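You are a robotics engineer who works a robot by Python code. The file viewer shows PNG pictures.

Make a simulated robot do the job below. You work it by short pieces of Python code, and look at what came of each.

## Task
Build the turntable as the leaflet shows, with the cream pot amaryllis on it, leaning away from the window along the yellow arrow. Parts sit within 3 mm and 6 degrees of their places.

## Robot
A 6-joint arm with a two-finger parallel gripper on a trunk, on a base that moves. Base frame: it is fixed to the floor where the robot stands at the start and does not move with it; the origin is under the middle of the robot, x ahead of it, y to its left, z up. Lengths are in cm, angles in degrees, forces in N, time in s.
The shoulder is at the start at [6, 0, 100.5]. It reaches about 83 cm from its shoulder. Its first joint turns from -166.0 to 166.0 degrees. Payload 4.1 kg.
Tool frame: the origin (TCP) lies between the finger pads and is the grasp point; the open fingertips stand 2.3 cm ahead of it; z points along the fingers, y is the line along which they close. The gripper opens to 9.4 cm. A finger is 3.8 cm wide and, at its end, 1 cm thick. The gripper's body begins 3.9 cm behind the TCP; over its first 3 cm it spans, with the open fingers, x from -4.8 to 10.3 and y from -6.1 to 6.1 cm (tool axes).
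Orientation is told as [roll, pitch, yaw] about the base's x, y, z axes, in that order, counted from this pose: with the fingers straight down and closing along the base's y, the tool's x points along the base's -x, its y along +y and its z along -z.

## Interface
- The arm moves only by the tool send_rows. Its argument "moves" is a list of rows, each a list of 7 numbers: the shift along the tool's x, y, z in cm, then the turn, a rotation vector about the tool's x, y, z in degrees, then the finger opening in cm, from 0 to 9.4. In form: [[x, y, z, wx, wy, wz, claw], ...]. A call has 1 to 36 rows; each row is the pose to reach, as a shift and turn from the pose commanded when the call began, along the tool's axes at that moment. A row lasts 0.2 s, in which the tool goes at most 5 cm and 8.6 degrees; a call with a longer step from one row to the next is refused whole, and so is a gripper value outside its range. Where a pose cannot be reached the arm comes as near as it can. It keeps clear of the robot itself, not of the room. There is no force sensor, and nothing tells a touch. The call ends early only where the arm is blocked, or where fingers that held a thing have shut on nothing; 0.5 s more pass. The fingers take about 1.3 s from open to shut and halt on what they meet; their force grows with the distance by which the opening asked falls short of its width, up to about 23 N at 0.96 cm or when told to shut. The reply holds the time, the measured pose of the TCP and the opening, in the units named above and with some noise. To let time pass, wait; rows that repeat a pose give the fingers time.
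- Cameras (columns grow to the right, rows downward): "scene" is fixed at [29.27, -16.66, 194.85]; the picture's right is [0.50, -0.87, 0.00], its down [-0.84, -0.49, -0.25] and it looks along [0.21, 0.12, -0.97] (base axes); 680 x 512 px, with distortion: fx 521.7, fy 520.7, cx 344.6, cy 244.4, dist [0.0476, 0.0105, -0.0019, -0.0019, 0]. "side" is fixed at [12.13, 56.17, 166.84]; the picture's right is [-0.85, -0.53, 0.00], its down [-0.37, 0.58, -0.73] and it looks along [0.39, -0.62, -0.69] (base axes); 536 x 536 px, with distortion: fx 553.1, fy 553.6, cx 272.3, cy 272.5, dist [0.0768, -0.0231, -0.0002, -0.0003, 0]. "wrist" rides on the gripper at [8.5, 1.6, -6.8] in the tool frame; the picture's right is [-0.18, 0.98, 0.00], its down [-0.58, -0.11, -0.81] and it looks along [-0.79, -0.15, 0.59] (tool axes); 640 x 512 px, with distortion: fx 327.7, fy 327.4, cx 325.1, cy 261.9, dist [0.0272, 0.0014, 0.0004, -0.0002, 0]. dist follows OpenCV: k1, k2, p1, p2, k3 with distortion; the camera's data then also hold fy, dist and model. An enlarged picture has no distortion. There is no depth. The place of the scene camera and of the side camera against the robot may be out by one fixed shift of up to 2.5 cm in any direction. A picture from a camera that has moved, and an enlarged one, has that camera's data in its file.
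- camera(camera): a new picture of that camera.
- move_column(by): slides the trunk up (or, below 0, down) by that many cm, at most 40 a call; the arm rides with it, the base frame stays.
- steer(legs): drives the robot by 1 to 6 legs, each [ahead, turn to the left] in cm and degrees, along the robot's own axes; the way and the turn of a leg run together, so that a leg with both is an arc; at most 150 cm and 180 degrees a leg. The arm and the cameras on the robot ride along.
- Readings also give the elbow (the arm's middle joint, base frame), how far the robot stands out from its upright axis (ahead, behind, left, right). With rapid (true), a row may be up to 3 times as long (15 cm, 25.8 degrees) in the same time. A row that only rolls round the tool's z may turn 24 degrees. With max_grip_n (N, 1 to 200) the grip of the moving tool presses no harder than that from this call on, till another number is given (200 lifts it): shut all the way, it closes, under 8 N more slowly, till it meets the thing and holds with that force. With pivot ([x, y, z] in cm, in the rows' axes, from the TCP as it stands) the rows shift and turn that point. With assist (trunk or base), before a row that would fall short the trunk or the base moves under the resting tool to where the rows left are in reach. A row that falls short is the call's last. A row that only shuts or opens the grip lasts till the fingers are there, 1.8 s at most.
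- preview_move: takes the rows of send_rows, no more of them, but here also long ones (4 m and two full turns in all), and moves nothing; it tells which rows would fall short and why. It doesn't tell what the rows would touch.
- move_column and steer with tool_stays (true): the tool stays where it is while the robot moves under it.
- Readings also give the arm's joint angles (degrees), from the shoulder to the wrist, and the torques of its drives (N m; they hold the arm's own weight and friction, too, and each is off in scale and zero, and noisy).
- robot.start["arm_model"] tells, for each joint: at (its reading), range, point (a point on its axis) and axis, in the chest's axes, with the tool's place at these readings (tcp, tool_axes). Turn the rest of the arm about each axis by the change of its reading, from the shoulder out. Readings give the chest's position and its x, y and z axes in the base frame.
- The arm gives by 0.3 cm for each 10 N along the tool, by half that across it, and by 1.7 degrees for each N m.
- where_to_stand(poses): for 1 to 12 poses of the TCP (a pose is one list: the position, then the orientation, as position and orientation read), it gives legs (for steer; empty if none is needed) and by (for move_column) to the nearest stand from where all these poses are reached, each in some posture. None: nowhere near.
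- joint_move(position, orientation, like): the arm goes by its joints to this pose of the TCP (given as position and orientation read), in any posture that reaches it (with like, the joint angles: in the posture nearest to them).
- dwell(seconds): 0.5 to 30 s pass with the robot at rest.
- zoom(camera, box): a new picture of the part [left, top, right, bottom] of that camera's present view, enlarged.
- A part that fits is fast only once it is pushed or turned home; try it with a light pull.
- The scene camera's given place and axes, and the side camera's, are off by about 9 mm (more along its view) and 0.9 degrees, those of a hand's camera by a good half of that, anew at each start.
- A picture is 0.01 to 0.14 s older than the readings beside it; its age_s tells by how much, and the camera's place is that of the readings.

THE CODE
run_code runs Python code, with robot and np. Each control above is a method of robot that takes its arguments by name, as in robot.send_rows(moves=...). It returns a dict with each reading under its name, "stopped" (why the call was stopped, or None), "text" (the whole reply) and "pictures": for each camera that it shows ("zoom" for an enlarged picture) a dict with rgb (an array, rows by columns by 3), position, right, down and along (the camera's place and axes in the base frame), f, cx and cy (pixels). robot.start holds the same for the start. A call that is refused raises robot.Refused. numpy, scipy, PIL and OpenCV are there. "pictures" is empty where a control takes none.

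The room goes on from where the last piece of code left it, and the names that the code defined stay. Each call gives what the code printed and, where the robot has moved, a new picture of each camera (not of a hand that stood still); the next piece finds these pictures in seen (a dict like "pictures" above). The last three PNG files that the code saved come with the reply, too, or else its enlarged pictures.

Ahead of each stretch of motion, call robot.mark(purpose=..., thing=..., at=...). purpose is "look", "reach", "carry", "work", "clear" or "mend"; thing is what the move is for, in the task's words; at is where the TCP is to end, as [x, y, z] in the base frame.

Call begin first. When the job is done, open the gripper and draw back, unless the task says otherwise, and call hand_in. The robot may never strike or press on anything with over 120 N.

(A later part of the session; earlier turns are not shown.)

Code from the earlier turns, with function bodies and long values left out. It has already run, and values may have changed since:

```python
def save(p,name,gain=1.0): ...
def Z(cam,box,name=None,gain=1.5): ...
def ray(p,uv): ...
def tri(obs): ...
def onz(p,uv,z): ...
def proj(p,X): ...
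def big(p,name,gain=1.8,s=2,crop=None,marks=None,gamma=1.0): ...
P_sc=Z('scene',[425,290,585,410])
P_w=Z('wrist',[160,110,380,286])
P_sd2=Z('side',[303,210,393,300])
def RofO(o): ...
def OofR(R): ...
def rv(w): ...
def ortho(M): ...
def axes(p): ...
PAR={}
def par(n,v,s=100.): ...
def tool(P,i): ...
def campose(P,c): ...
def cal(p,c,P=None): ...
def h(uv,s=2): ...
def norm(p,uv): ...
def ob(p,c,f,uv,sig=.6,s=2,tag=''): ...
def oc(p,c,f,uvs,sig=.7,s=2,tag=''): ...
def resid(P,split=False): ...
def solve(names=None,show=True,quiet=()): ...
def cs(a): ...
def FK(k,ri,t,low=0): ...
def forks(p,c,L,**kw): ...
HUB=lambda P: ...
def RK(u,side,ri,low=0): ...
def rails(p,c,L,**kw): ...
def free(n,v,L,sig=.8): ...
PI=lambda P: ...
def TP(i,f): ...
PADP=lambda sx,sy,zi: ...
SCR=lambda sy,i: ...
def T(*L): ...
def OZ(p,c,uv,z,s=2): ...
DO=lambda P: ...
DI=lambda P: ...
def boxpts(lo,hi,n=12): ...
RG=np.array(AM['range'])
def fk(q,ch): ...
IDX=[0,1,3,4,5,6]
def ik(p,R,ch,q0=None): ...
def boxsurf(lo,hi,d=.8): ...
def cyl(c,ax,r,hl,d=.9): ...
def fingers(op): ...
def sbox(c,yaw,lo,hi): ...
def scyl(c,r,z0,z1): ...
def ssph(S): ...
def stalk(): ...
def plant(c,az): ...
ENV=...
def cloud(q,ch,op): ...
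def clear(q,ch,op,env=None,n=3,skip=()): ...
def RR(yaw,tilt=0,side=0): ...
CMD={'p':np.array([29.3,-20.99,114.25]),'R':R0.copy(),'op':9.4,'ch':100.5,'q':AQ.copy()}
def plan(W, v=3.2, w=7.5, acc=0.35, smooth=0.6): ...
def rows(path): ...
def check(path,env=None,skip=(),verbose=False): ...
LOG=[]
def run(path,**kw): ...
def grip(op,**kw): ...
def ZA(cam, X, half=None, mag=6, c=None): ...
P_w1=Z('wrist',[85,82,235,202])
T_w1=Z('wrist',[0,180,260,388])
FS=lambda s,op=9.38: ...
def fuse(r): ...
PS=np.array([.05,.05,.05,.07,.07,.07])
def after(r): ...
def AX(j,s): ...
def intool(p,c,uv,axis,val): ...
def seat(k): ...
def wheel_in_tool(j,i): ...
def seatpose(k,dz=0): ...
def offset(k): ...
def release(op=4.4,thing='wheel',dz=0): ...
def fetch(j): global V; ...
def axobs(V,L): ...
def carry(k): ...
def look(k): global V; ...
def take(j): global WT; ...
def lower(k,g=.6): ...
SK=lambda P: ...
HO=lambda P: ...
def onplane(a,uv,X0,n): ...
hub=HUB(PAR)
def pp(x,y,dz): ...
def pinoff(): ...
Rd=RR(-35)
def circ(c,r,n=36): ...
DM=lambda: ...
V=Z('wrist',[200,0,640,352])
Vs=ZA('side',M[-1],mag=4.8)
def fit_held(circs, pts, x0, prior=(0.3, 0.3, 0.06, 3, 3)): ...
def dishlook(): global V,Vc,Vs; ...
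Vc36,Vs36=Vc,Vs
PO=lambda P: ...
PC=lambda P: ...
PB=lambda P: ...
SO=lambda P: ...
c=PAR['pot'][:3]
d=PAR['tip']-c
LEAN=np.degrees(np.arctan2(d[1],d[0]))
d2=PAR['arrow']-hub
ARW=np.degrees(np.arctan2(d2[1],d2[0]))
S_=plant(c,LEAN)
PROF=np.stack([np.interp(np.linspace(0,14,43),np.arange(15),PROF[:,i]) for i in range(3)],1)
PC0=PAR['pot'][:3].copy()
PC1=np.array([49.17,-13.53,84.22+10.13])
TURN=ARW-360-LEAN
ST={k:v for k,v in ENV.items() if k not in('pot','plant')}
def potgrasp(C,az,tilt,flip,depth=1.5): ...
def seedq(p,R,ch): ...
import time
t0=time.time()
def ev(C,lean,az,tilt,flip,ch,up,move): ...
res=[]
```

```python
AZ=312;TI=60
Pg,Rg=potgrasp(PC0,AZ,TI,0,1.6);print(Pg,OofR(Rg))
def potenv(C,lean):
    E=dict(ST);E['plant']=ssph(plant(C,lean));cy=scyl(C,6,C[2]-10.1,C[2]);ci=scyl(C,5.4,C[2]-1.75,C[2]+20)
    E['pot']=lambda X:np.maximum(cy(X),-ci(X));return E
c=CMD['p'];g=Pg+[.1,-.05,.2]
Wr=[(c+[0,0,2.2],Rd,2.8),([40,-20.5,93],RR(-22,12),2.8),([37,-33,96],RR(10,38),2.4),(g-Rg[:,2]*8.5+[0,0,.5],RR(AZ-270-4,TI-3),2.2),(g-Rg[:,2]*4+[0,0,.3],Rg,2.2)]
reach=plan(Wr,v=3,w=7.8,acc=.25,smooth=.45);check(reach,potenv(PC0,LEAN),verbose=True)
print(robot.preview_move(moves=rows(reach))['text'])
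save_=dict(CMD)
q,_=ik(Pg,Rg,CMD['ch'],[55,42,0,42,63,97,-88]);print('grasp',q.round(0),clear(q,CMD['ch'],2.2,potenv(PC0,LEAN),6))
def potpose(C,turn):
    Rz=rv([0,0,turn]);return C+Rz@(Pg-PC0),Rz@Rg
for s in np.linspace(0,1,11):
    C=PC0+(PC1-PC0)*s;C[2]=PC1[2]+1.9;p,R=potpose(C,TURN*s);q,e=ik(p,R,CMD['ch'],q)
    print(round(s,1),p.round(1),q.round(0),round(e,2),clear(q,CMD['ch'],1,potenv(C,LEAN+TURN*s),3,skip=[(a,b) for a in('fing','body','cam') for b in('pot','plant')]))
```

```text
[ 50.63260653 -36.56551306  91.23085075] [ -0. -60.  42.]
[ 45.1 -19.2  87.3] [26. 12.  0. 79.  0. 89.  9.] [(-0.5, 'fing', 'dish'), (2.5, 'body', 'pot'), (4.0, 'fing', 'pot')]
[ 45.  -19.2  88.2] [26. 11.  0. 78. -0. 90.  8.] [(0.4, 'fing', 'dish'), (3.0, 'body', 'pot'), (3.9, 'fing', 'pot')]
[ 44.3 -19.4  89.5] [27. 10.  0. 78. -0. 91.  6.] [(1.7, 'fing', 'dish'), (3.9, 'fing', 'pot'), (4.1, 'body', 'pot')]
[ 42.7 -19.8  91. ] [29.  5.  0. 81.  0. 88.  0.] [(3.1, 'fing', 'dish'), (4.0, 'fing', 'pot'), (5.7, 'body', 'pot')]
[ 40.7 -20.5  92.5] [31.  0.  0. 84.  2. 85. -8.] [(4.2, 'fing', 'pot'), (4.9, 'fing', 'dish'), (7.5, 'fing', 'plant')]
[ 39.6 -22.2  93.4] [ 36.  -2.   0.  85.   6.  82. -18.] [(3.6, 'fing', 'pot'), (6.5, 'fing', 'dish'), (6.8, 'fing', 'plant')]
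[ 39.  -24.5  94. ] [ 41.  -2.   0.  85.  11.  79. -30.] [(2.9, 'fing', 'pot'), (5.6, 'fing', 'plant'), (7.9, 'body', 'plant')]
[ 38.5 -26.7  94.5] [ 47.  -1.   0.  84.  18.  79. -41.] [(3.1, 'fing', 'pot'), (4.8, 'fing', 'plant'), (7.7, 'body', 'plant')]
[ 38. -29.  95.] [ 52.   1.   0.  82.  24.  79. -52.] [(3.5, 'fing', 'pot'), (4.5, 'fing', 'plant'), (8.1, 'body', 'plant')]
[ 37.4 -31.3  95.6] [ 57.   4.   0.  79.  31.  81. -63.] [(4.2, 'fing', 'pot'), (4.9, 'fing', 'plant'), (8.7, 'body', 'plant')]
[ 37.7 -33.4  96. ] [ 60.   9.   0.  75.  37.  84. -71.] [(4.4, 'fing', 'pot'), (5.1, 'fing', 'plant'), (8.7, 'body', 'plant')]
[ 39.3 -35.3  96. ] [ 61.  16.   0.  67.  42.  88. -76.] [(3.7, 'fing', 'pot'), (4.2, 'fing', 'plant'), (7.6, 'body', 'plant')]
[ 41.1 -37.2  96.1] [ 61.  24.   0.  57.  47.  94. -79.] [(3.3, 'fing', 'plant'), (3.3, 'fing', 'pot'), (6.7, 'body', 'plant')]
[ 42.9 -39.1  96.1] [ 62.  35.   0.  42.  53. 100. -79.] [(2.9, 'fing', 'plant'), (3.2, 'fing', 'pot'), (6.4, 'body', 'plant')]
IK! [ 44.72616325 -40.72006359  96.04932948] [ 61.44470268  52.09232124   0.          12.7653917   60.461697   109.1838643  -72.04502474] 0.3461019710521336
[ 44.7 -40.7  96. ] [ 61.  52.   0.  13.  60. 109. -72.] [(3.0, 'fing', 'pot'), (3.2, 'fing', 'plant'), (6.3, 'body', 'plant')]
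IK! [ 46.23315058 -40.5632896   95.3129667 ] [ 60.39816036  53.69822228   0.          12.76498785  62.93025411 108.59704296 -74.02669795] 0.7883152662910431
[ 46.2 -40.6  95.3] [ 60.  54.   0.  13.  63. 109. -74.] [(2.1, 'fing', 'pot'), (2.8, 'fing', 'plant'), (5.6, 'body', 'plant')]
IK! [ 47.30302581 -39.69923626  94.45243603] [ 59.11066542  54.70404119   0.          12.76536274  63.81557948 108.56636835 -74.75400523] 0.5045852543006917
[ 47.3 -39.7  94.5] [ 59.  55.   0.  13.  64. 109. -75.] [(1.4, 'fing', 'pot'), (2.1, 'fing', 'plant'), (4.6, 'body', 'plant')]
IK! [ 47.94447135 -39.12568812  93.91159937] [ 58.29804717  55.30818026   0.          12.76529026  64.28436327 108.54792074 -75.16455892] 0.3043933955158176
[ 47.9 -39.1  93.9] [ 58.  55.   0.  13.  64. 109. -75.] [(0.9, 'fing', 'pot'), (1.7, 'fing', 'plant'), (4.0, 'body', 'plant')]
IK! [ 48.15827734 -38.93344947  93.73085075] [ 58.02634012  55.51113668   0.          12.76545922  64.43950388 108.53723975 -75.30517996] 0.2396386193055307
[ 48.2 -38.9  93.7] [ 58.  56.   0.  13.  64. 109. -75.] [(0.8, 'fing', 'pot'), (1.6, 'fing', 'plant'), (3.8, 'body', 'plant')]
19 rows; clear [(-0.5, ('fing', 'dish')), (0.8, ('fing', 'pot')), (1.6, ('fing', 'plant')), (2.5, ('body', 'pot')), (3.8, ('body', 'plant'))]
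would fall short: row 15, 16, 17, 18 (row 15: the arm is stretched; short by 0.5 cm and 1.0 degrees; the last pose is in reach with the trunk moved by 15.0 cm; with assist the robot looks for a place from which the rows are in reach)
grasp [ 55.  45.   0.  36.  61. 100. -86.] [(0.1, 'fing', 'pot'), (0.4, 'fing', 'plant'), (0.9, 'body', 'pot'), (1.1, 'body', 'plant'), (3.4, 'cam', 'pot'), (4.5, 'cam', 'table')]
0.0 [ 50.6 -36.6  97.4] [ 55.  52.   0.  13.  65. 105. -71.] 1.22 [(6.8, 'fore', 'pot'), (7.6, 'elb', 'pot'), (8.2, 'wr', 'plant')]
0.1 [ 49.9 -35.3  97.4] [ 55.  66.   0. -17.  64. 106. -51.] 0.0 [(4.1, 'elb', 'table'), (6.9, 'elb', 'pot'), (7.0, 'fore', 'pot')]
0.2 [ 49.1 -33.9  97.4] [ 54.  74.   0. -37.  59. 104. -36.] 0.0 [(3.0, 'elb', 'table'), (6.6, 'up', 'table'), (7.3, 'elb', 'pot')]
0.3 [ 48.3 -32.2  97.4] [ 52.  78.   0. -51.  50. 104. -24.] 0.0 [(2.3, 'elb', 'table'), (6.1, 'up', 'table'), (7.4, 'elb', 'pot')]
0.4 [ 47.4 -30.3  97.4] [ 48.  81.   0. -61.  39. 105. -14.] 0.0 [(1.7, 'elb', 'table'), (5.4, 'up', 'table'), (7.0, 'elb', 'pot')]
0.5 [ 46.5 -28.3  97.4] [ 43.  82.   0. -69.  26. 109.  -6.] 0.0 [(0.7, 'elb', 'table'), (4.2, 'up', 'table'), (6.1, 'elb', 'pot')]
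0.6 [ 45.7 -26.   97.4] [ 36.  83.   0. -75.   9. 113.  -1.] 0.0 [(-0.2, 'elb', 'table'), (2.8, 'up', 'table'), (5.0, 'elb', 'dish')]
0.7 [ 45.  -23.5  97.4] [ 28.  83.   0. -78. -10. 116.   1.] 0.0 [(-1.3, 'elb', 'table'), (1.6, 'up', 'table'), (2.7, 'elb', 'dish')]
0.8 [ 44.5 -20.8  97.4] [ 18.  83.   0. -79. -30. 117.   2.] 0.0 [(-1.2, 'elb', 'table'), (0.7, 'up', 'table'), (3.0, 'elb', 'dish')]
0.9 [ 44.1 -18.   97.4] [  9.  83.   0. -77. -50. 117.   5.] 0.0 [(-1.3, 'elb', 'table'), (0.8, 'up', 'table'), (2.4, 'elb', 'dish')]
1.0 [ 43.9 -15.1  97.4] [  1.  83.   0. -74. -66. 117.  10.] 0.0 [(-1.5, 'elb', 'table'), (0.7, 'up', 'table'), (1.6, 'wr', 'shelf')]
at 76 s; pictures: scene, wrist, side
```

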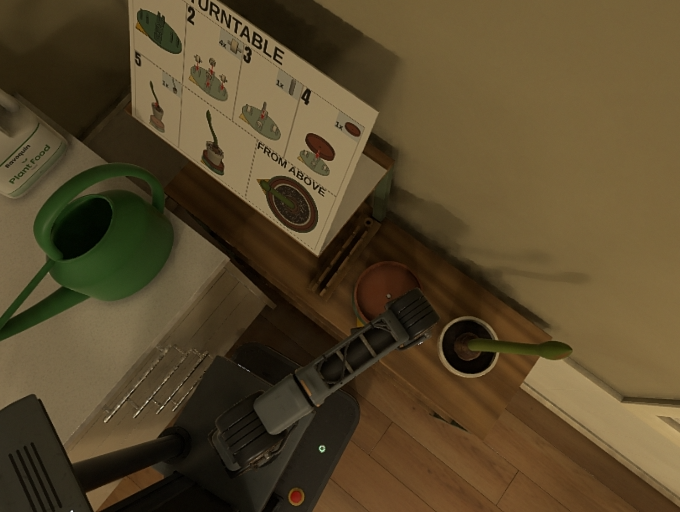

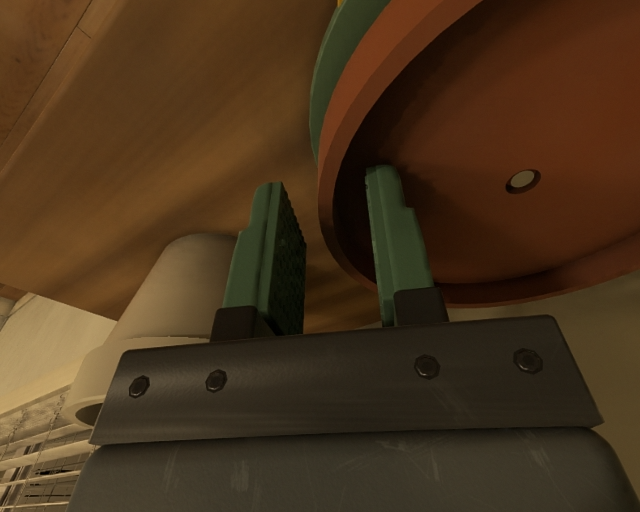

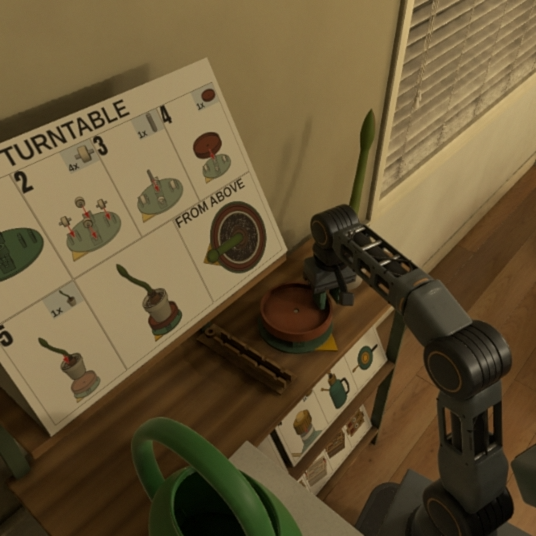

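```python
save_=dict(CMD)
CMD['ch']+=10;CMD['p']=CMD['p']+[0,0,10];c=CMD['p']
print(clear(CMD['q'],CMD['ch'],2.8,potenv(PC0,LEAN)))
Wr=[([39.5,-23,96.3],RR(-16,17),2.6),([37.5,-33,95.5],RR(11,39),2.4),(g-Rg[:,2]*7.5+[0,0,.2],RR(AZ-270-3,TI-2),2.2),(g-Rg[:,2]*3.5+[0,0,.3],Rg,2.2)]
reach=plan(Wr,v=3,w=7.8,acc=.22,smooth=.45);check(reach,potenv(PC0,LEAN),verbose=True)
q,_=ik(Pg,Rg,CMD['ch'],[55,42,0,52,63,97,-98]);print('grasp',q.round(0),clear(q,CMD['ch'],2.2,potenv(PC0,LEAN),6))
for s in np.linspace(0,1,11):
    C=PC0+(PC1-PC0)*s;C[2]=PC1[2]+1.9;p,R=potpose(C,TURN*s);q,e=ik(p,R,CMD['ch'],q)
    print(round(s,1),p.round(1),q.round(0),round(e,2),clear(q,CMD['ch'],1,potenv(C,LEAN+TURN*s),3,skip=[(a,b) for a in('fing','body','cam') for b in('pot','plant')]))
p,R=potpose(PC1,TURN)
for dd in [[0,0,0],-R[:,2]*2.5,-R[:,2]*3+[0,0,.7],-R[:,2]*4+[-3,-.5,.7],-R[:,2]*7+[-7,-1,0],-R[:,2]*8+[-10,-1,0]]:
    q,e=ik(p+dd,R,CMD['ch'],q);print((p+dd).round(1),q.round(0),clear(q,CMD['ch'],2.2,potenv(PC1,ARW),5))
CMD.update(save_)
```

```text
[(6.1, 'fing', 'pot'), (8.5, 'fing', 'plant'), (8.6, 'body', 'plant')]
[ 45.  -19.3  96.9] [26. 11.  0. 80.  0. 88.  8.] [(6.2, 'fing', 'pot'), (8.4, 'fing', 'plant'), (8.6, 'body', 'plant')]
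[ 44.4 -19.7  96.9] [27.  9.  0. 83.  0. 86.  5.] [(5.9, 'fing', 'pot'), (8.1, 'fing', 'plant'), (8.4, 'body', 'plant')]
[ 43.5 -20.3  96.7] [29.  7.  0. 86.  1. 82.  1.] [(5.7, 'fing', 'pot'), (7.6, 'fing', 'plant'), (8.3, 'body', 'plant')]
[ 42.1 -21.2  96.6] [31.  3.  0. 91.  2. 77. -6.] [(5.4, 'fing', 'pot'), (7.2, 'fing', 'plant'), (8.2, 'body', 'plant')]
[ 40.5 -22.4  96.4] [ 35.  -1.   0.  96.   4.  71. -16.] [(5.3, 'fing', 'pot'), (6.9, 'fing', 'plant'), (8.5, 'body', 'plant')]
[ 39.4 -24.   96.2] [ 39.  -3.   0. 100.  10.  67. -29.] [(5.0, 'fing', 'pot'), (6.3, 'fing', 'plant'), (8.5, 'body', 'plant')]
[ 38.9 -26.2  96. ] [ 45.  -2.   0. 100.  17.  64. -42.] [(4.5, 'fing', 'pot'), (5.2, 'fing', 'plant'), (8.0, 'body', 'plant')]
[ 38.4 -28.4  95.9] [ 50.  -0.   0. 100.  25.  64. -56.] [(4.1, 'fing', 'pot'), (4.5, 'fing', 'plant'), (7.9, 'body', 'plant')]
[ 38.  -30.7  95.7] [ 55.   2.   0.  98.  33.  65. -70.] [(3.9, 'fing', 'pot'), (4.5, 'fing', 'plant'), (8.2, 'body', 'plant')]
[ 37.9 -32.9  95.5] [ 59.   6.   0.  95.  39.  69. -81.] [(3.9, 'fing', 'pot'), (4.6, 'fing', 'plant'), (8.4, 'body', 'plant')]
[ 39.4 -34.8  95.5] [ 60.  13.   0.  88.  44.  74. -88.] [(3.1, 'fing', 'pot'), (3.8, 'fing', 'plant'), (7.4, 'body', 'plant')]
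[ 41.3 -36.6  95.4] [ 61.  21.   0.  80.  48.  80. -93.] [(2.5, 'fing', 'pot'), (2.7, 'fing', 'plant'), (6.4, 'body', 'plant')]
[ 43.2 -38.4  95.4] [ 61.  29.   0.  69.  52.  86. -96.] [(2.3, 'fing', 'plant'), (2.4, 'fing', 'pot'), (5.9, 'body', 'plant')]
[ 45.1 -40.   95.3] [ 61.  38.   0.  57.  56.  93. -97.] [(2.4, 'fing', 'pot'), (2.8, 'fing', 'plant'), (5.8, 'body', 'plant')]
[ 46.6 -40.2  94.8] [ 60.  42.   0.  51.  58.  96. -98.] [(1.9, 'fing', 'pot'), (2.9, 'fing', 'plant'), (5.2, 'body', 'plant')]
[ 47.6 -39.4  94.1] [ 59.  43.   0.  52.  58.  96. -99.] [(1.2, 'fing', 'pot'), (2.2, 'fing', 'plant'), (4.3, 'body', 'plant')]
[ 48.3 -38.8  93.6] [  58.   43.    0.   52.   59.   95. -100.] [(0.8, 'fing', 'pot'), (1.7, 'fing', 'plant'), (3.7, 'body', 'plant')]
[ 48.5 -38.6  93.5] [  58.   43.    0.   52.   59.   95. -100.] [(0.6, 'fing', 'pot'), (1.5, 'fing', 'plant'), (3.5, 'body', 'plant')]
18 rows; clear [(0.6, ('fing', 'pot')), (1.5, ('fing', 'plant')), (3.5, ('body', 'plant')), (3.6, ('body', 'pot')), (6.3, ('cam', 'pot'))]
grasp [  55.   42.    0.   58.   59.   90. -102.] [(0.1, 'fing', 'pot'), (0.4, 'fing', 'plant'), (0.9, 'body', 'pot'), (1.1, 'body', 'plant'), (3.4, 'cam', 'pot'), (4.5, 'cam', 'table')]
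0.0 [ 50.6 -36.6  97.4] [ 55.  42.   0.  47.  60.  96. -93.] 0.0 [(7.8, 'fore', 'plant'), (8.0, 'wr', 'plant'), (8.1, 'fing', 'wall')]
0.1 [ 49.9 -35.3  97.4] [ 55.  31.   0.  66.  61.  82. -94.] 0.0 [(8.0, 'wr', 'plant'), (8.2, 'fore', 'plant'), (8.8, 'fing', 'wall')]
0.2 [ 49.1 -33.9  97.4] [ 54.  21.   0.  81.  62.  69. -92.] 0.0 [(8.0, 'wr', 'plant'), (8.8, 'fore', 'plant'), (9.7, 'fing', 'wall')]
0.3 [ 48.3 -32.2  97.4] [ 52.  12.   0.  93.  64.  56. -89.] 0.0 [(8.0, 'wr', 'plant'), (9.6, 'fore', 'plant'), (10.7, 'cam', 'table')]
0.4 [ 47.4 -30.3  97.4] [ 48.   4.   0. 103.  64.  43. -83.] 0.0 [(8.0, 'wr', 'plant'), (10.7, 'cam', 'table'), (10.7, 'fore', 'plant')]
0.5 [ 46.5 -28.3  97.4] [ 43.  -3.   0. 111.  60.  28. -72.] 0.0 [(8.0, 'wr', 'plant'), (8.9, 'cam', 'dish'), (10.7, 'cam', 'table')]
0.6 [ 45.7 -26.   97.4] [ 36.  -8.   0. 116.  36.  15. -40.] 0.0 [(7.0, 'cam', 'dish'), (8.4, 'wr', 'plant'), (10.0, 'fing', 'dish')]
0.7 [ 45.  -23.5  97.4] [ 28. -12.   0. 120. -36.  15.  40.] 0.0 [(5.9, 'cam', 'dish'), (8.7, 'wr', 'plant'), (9.4, 'fing', 'dish')]
0.8 [ 44.5 -20.8  97.4] [ 18. -13.   0. 121. -61.  31.  74.] 0.0 [(5.5, 'cam', 'dish'), (8.0, 'wr', 'plant'), (9.2, 'fing', 'dish')]
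0.9 [ 44.1 -18.   97.4] [  9. -11.   0. 119. -66.  48.  88.] 0.0 [(5.6, 'cam', 'dish'), (5.6, 'wr', 'shelf'), (6.0, 'wr', 'leaflet')]
1.0 [ 43.9 -15.1  97.4] [  1.  -7.   0. 115. -65.  65.  97.] 0.0 [(1.4, 'wr', 'shelf'), (2.7, 'wr', 'leaflet'), (4.3, 'body', 'shelf')]
[ 43.9 -15.1  95.5] [  1.  -6.   0. 117. -66.  63. 101.] [(0.1, 'fing', 'pot'), (0.4, 'fing', 'plant'), (0.9, 'body', 'pot'), (1.1, 'body', 'plant'), (2.7, 'wr', 'shelf')]
[ 43.2 -13.1  96.8] [ -3.  -8.   0. 117. -65.  67. 100.] [(0.3, 'fing', 'pot'), (1.0, 'fing', 'plant'), (2.3, 'body', 'pot'), (2.5, 'wr', 'shelf'), (3.0, 'body', 'plant')]
[ 43.1 -12.6  97.7] [ -3.  -8.   0. 116. -64.  69.  99.] [(0.6, 'fing', 'pot'), (1.3, 'fing', 'plant'), (2.2, 'wr', 'shelf'), (3.1, 'body', 'plant'), (3.3, 'wr', 'leaflet')]
[ 39.8 -12.3  98.2] [ -4. -14.   0. 121. -63.  70.  98.] [(1.5, 'fing', 'pot'), (4.6, 'fing', 'plant'), (4.8, 'body', 'plant'), (5.0, 'body', 'pot'), (5.3, 'wr', 'shelf')]
[ 35.  -10.4  99. ] [-10. -23.   0. 127. -62.  76.  98.] [(6.5, 'fing', 'pot'), (8.4, 'body', 'shelf'), (8.9, 'body', 'plant'), (9.2, 'fing', 'plant'), (9.5, 'body', 'leaflet')]
[31.7 -9.5 99.5] [-14. -30.   0. 130. -61.  81.  97.] [(9.9, 'fing', 'pot'), (11.0, 'body', 'shelf'), (11.4, 'body', 'plant'), (11.8, 'body', 'leaflet'), (11.9, 'fing', 'plant')]
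at 76 s; pictures: none, as the robot has not moved
```

```python
AZ=314;Pg,Rg=potgrasp(PC0,AZ,TI,0,1.6);g=Pg+[.1,-.05,.2]
robot.mark(purpose='clear',thing='dish',at=[float(x) for x in CMD['p']+[0,0,6]])
r=robot.move_column(by=6);CMD['p']=CMD['p']+[0,0,6];after(r);assert not r['stopped']
robot.mark(purpose='reach',thing='cream pot amaryllis',at=[float(x) for x in Pg])
Wr=[([39.5,-22.5,94.5],RR(-16,17),2.6),([37.5,-33,95.5],RR(12,39),2.4),(g-Rg[:,2]*7.5+[0,0,.2],RR(AZ-270-3,TI-2),2.2),(g-Rg[:,2]*3.8+[0,0,.4],Rg,2.2)]
reach=plan(Wr,v=3,w=7.8,acc=.18,smooth=.45);m=check(reach,potenv(PC0,LEAN));tx=robot.preview_move(moves=rows(reach))['text'];print(tx)
assert m>.5 and 'every row' in tx
run(reach)
def potmarks(C,lean,Rb=np.eye(3)):
    return C+np.r_[circ([0,0,0],5.4),circ([0,0,-2.52],6),circ([0,0,-10.13],4.37),[cs(lean)*9.62+[0,0,27.22]]]@Rb.T
def potlook(C,lean,Rb=np.eye(3),hand=True):
    global V,Vs,Vc
    i=CMD['i'];par('p%d'%i,np.zeros(6),PS);t,R=tool(PAR,i);M=potmarks(C,lean,Rb)
    if hand: M=np.r_[M,[t+R@np.array([a*1.83,b*(CMD['mop']/2+.07),2.28]) for a in(1,-1) for b in(1,-1)]]
    V=robot.camera(camera='wrist')['pictures']['wrist'];Vs=ZA('side',C-[0,0,3.5],mag=5.5);Vc=ZA('scene',C,mag=5.5)
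    big(V,'a.png',2.2,marks=proj(cal(V,i),M));big(Vs,'b.png',2.2,marks=proj(cal(Vs,'side'),M));big(Vc,'c.png',2.4,marks=proj(cal(Vc,'scene'),M))
potlook(PC0,LEAN)
```

```text
pose 37 t 77.0 stop None cmd [ 45.14 -19.2   92.94] err [-0.25 -0.01 -0.12] ori [  0.1   0.1 -34.9] cmd [  0.   0. -35.] op 2.82 chest [0.09, 0.04, 77.95] tq [0.29, -12.36, 0.23, -8.08, 0.05, 0.17, 0.09]
19 rows; clear [(0.9, ('fing', 'pot')), (1.7, ('fing', 'plant')), (3.6, ('body', 'plant')), (4.0, ('body', 'pot')), (5.2, ('fing', 'dish'))]
every row is in reach
pose 38 t 81.3 stop None cmd [ 48.51 -38.77  93.73] err [-0.23  0.02 -0.04] ori [  0.  -60.2  43.9] cmd [ -0. -60.  44.] op 2.23 chest [0.09, 0.04, 77.95] tq [0.61, -18.54, 0.38, -7.18, 0.91, 0.02, 0.03]
at 81 s; pictures: scene, wrist, side, a.png, b.png, c.png
```

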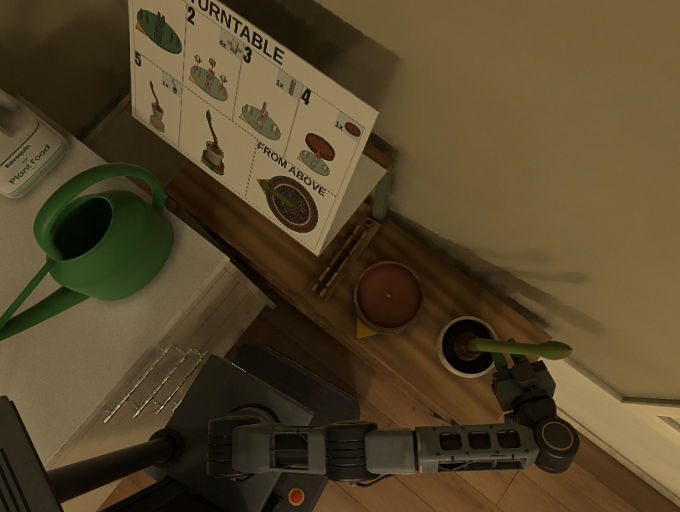

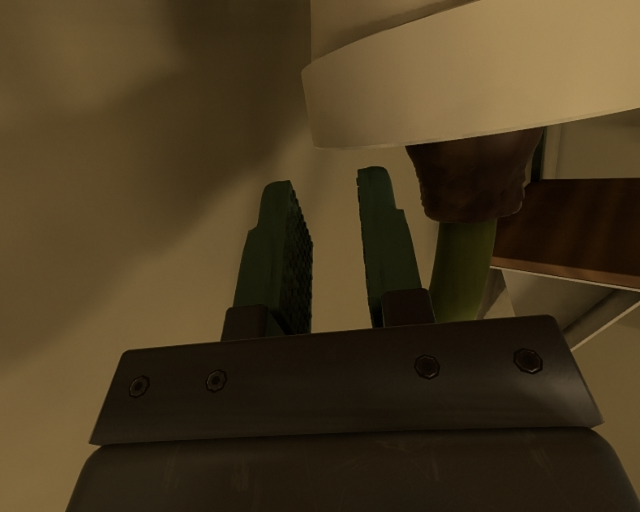

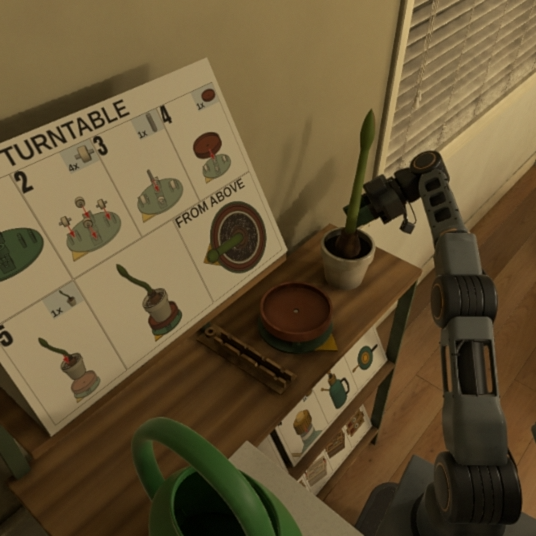

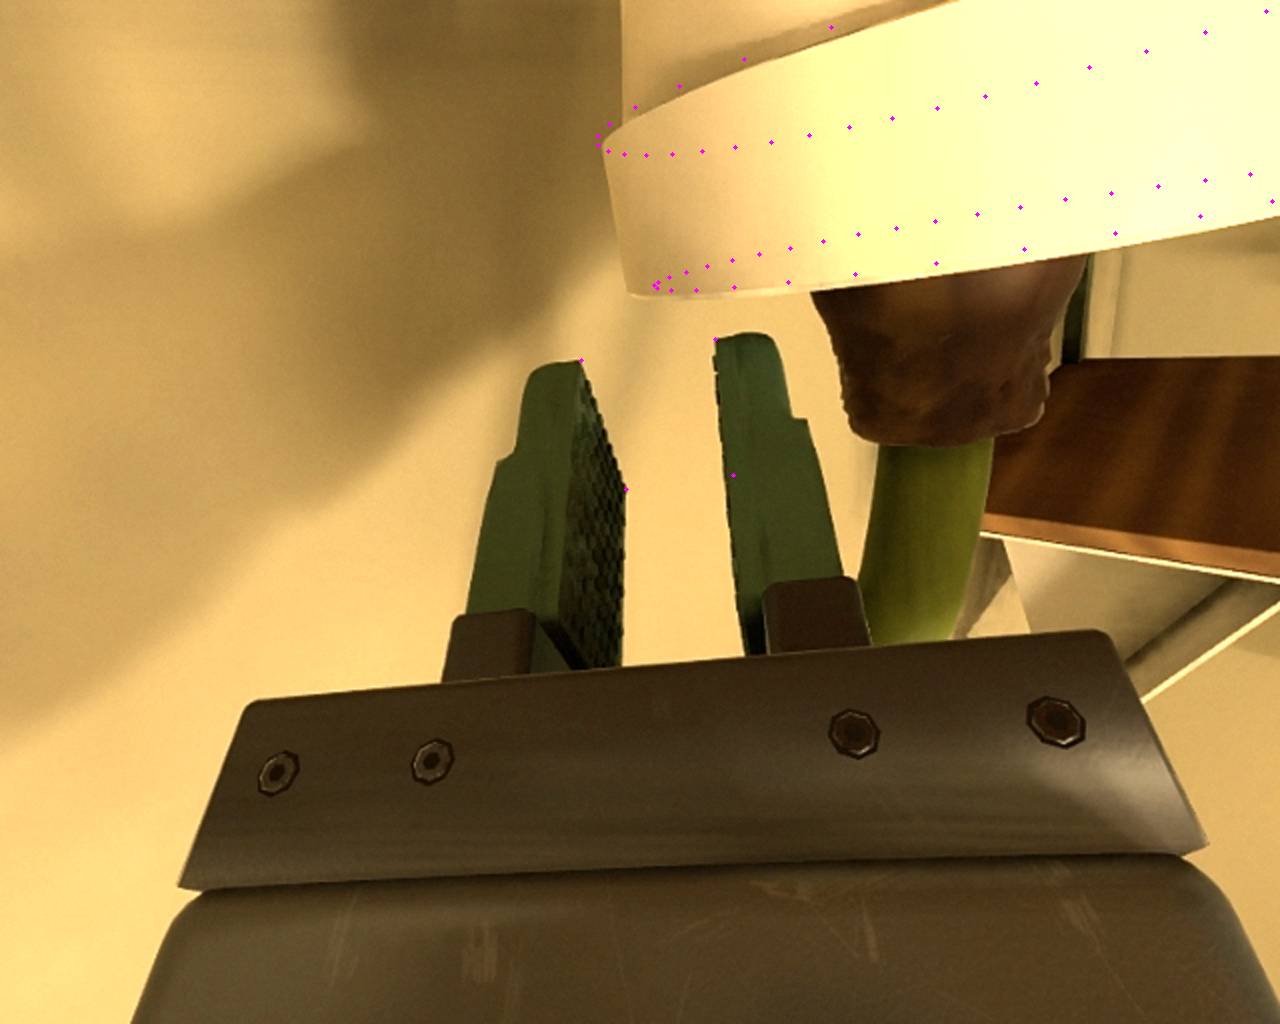

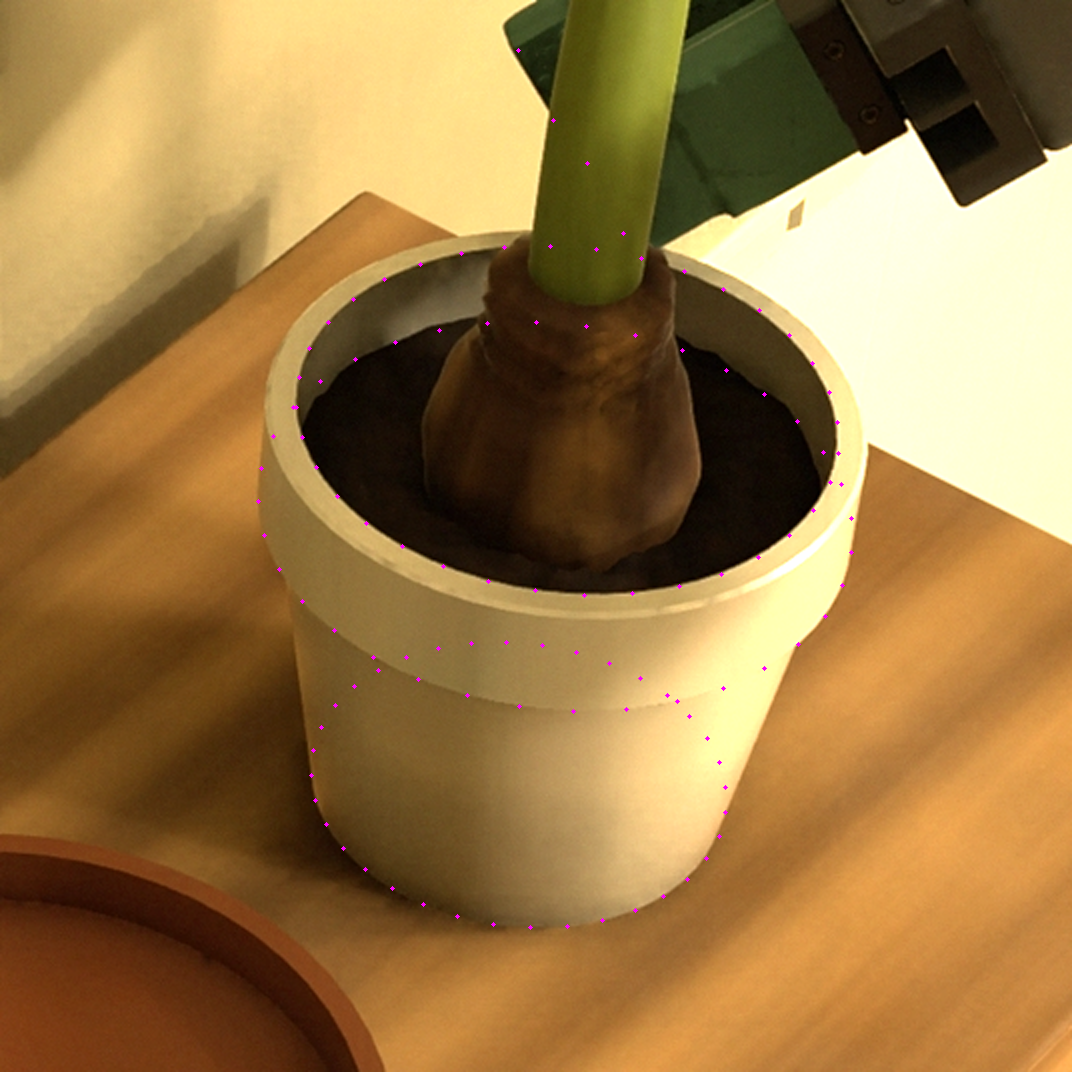

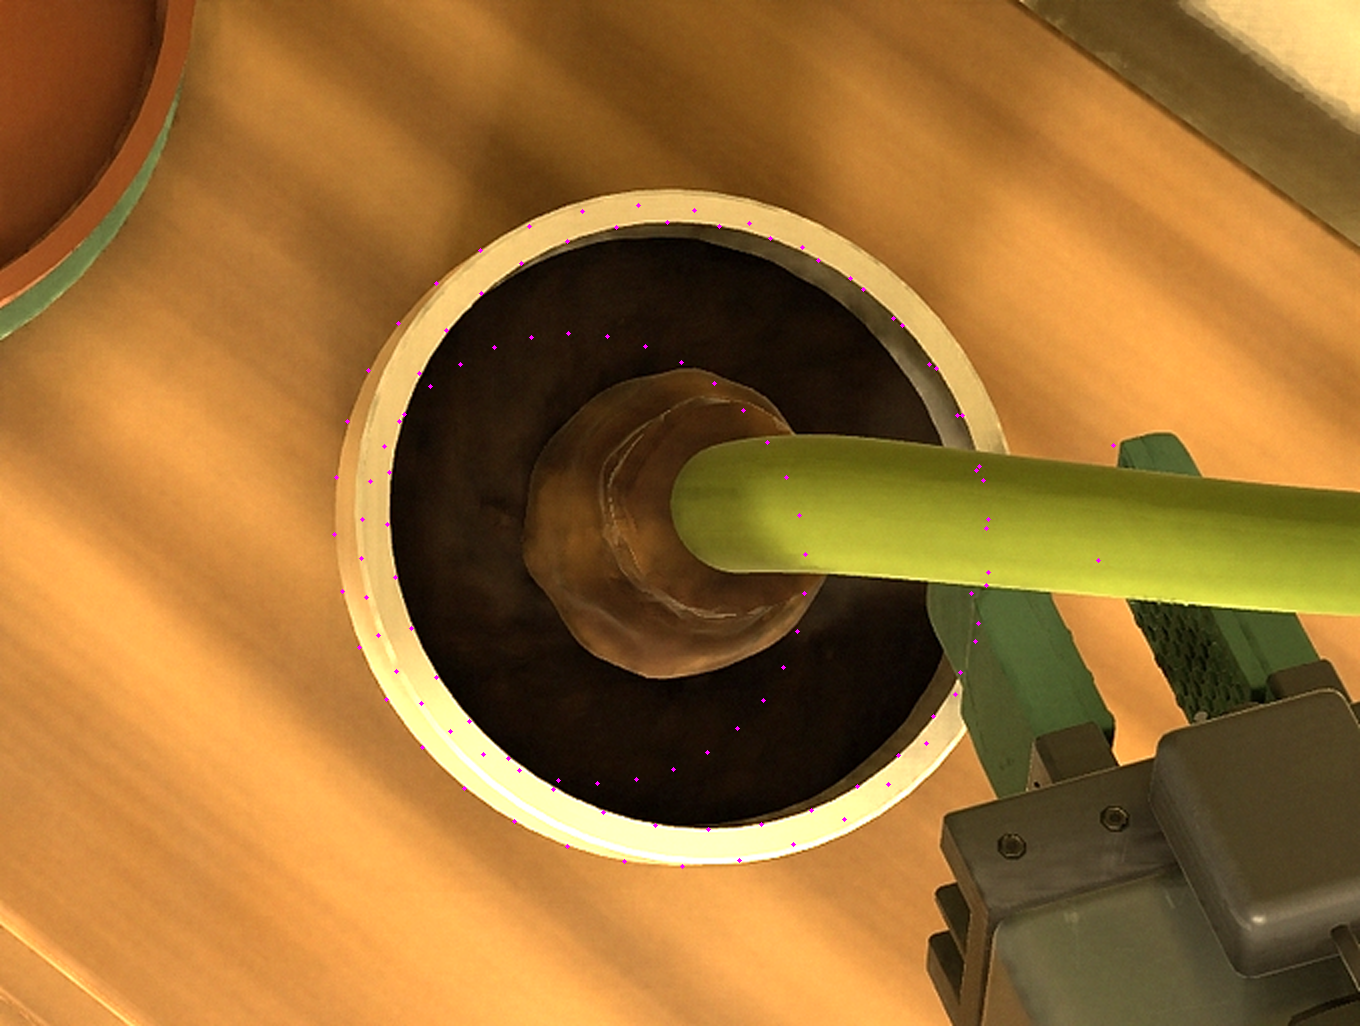

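```python
Dsc=Z('scene',[332,252,445,337]);Dsd=Z('side',[251,268,341,358])
g=Pg+[.13,.03,.14]
path=plan([(g,Rg,2.2)],v=1.0,acc=.3);run(path)
tq0=LOG[-1][2]['joint torques']
r=grip(0,max_grip_n=200)
potlook(PC0,LEAN)
```

```text
pose 39 t 83.0 stop None cmd [ 50.91 -36.41  91.37] err [-0.19  0.01 -0.04] ori [ -0.1 -60.1  44. ] cmd [ -0. -60.  44.] op 2.23 chest [0.08, 0.05, 77.96] tq [0.0, -17.4, 0.29, -7.08, 0.88, 0.11, 0.1]
pose 40 t 83.8 stop None cmd [ 50.91 -36.41  91.37] err [-0.2   0.04 -0.01] ori [ -0.1 -60.1  44. ] cmd [ -0. -60.  44.] op 1.07 chest [0.08, 0.05, 77.95] tq [0.74, -18.6, 0.25, -7.54, 1.0, -0.36, 0.02]
at 84 s; pictures: scene, wrist, side, a.png, b.png, c.png
```

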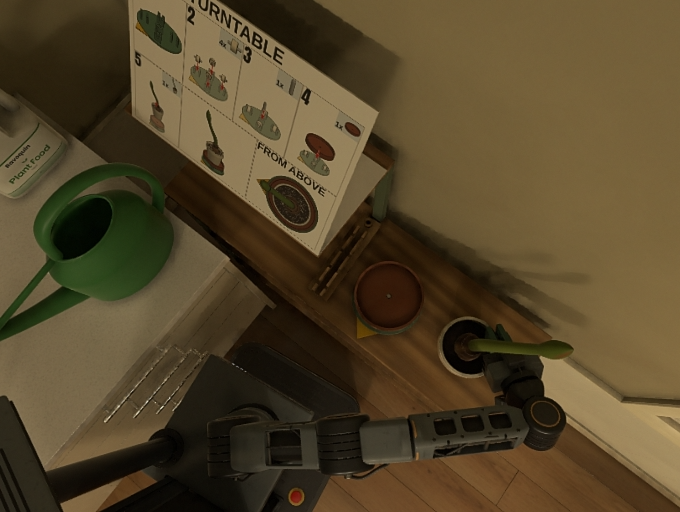

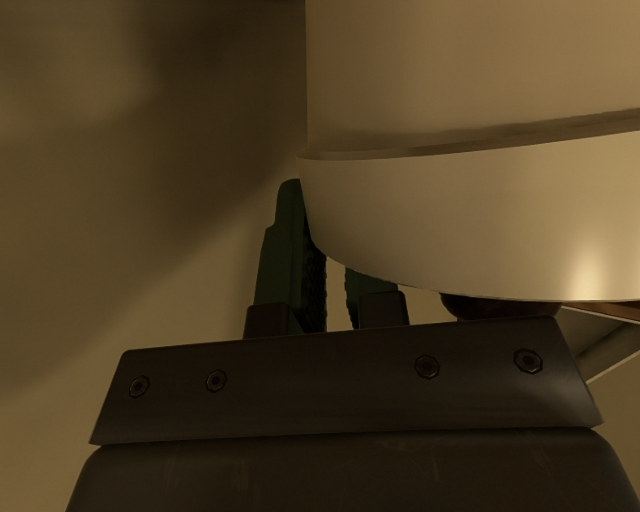

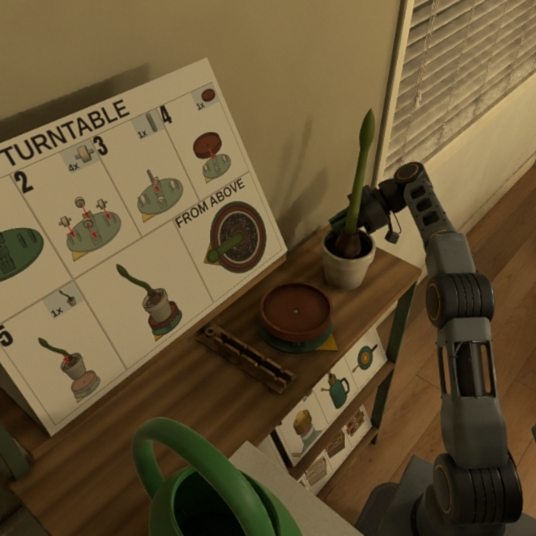

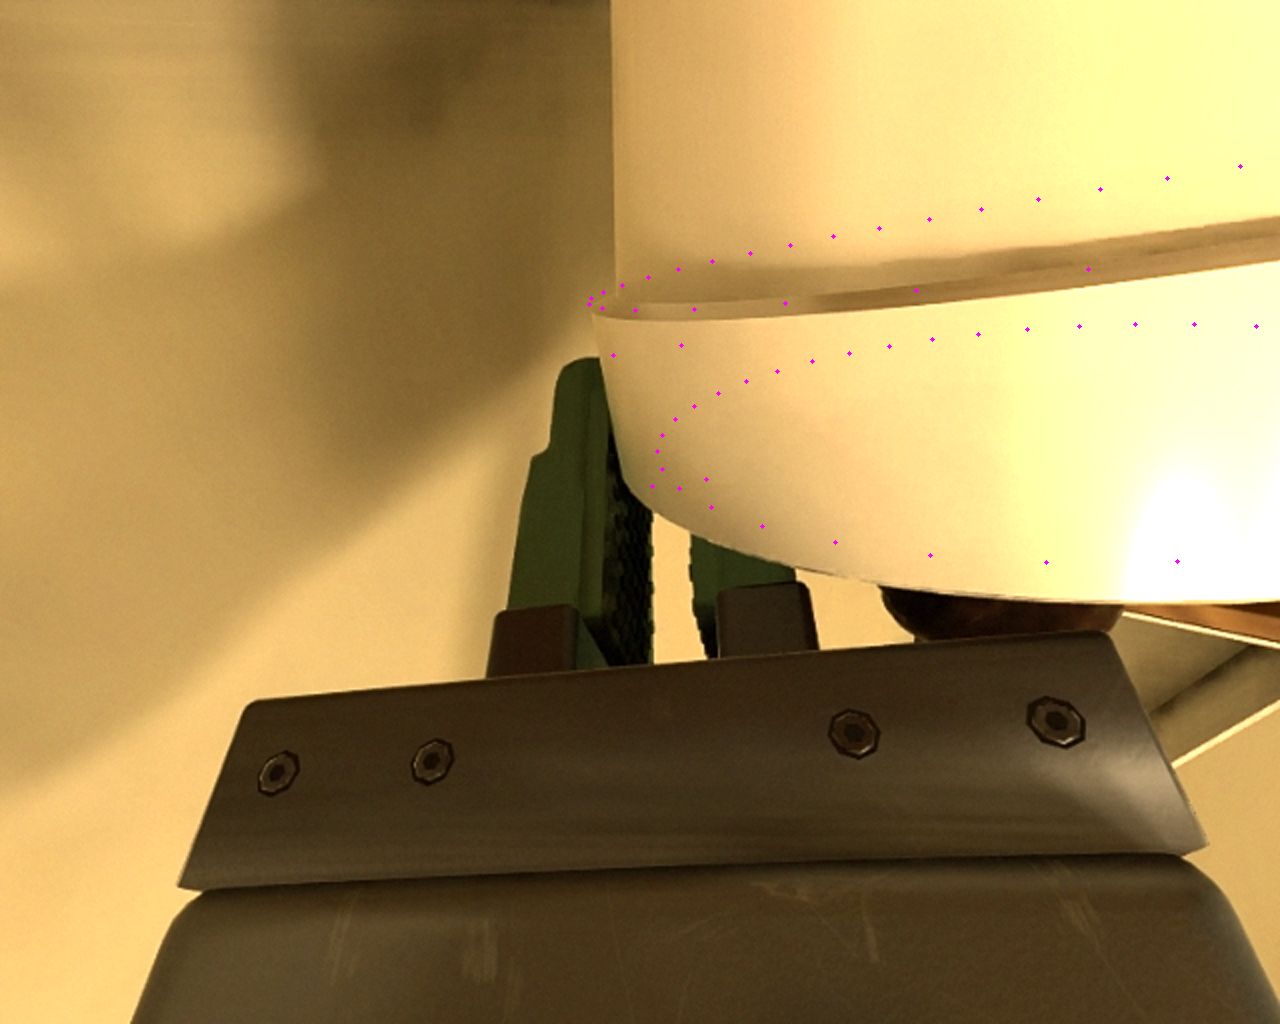

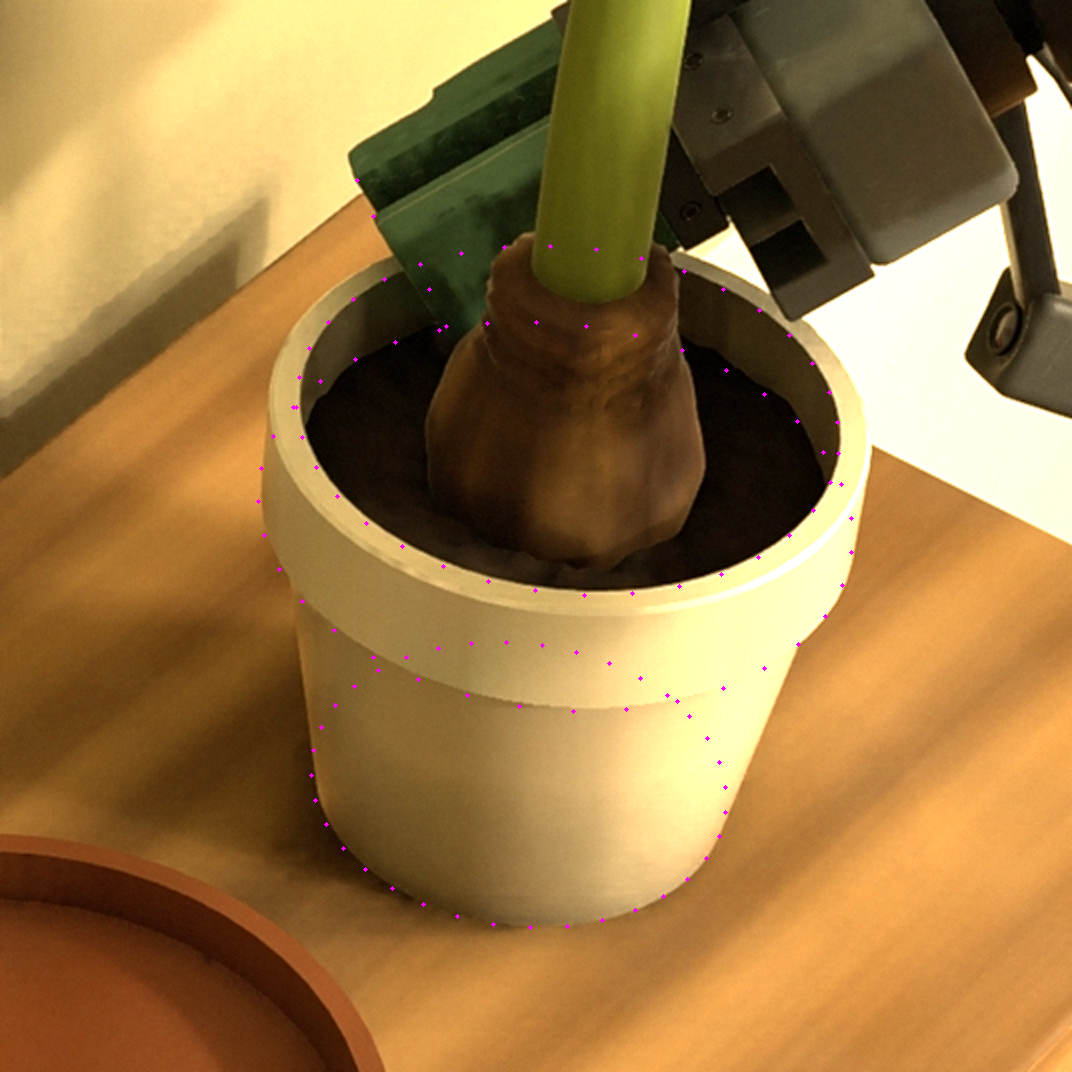

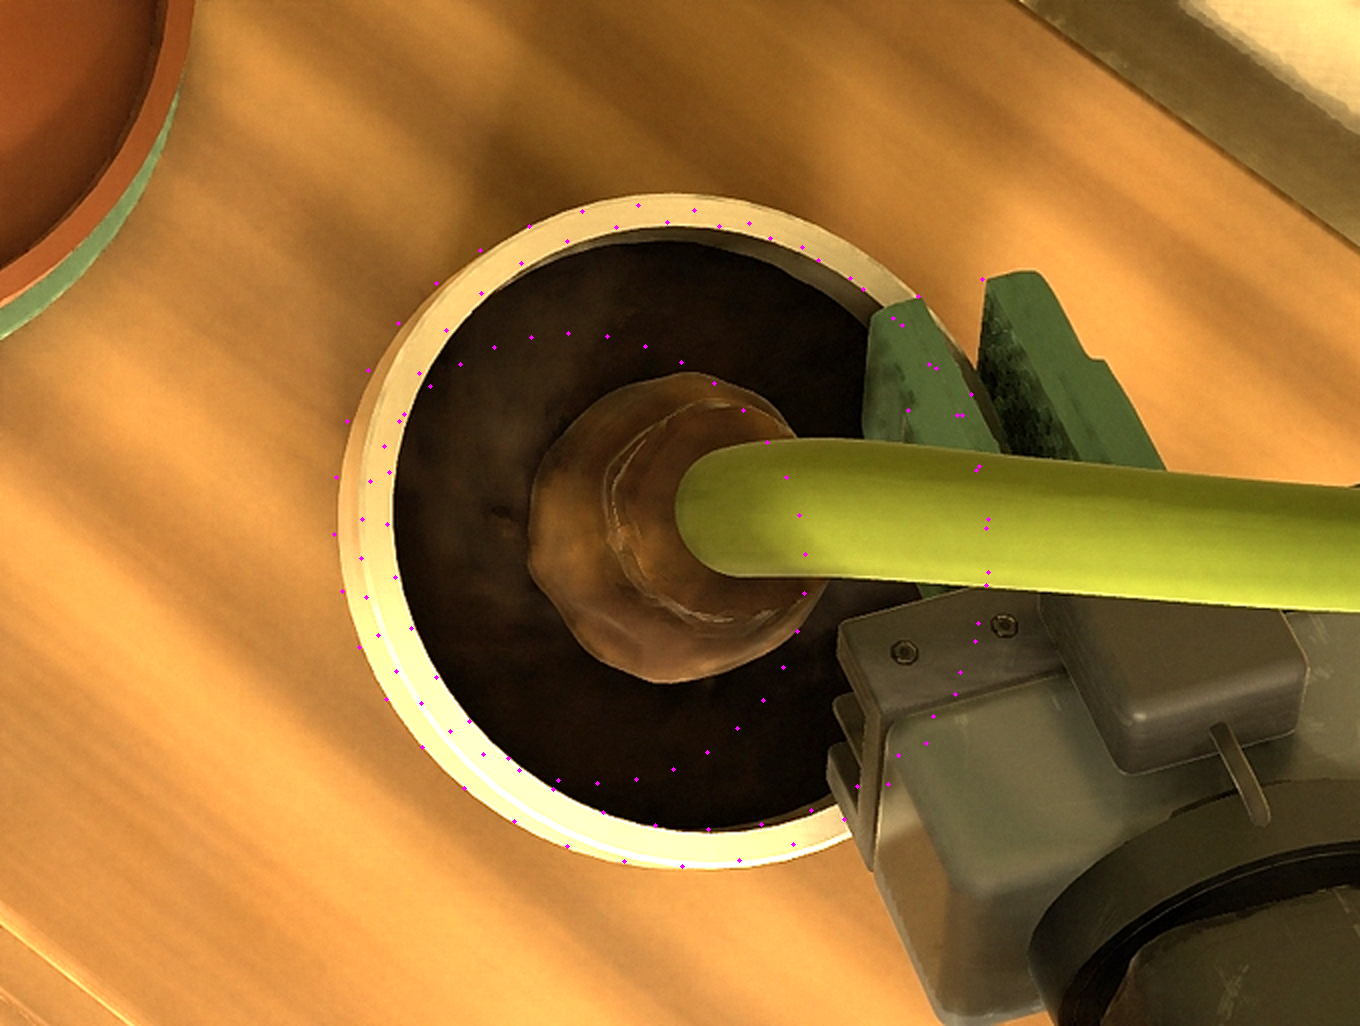

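```python
robot.mark(purpose='carry',thing='cream pot amaryllis',at=[float(x) for x in potpose(PC1,TURN)[0]])
run(plan([(CMD['p']+[0,0,1.8],Rg,0)],v=.7,acc=.35))
potlook(PC0+[0,0,1.7],LEAN)
Tc=ZA('scene',PAR['tip']+[0,0,1.7]);Ts=ZA('side',PAR['tip']+[0,0,1.7])
```

```text
pose 41 t 85.6 stop None cmd [ 50.91 -36.41  93.17] err [-0.19 -0.12 -0.14] ori [ -0.5 -60.1  44.4] cmd [ -0. -60.  44.] op 1.02 chest [0.12, 0.02, 77.95] tq [0.73, -22.19, 0.63, -9.16, 1.96, 0.14, 0.24]
at 86 s; pictures: scene, wrist, side, a.png, b.png, c.png
```

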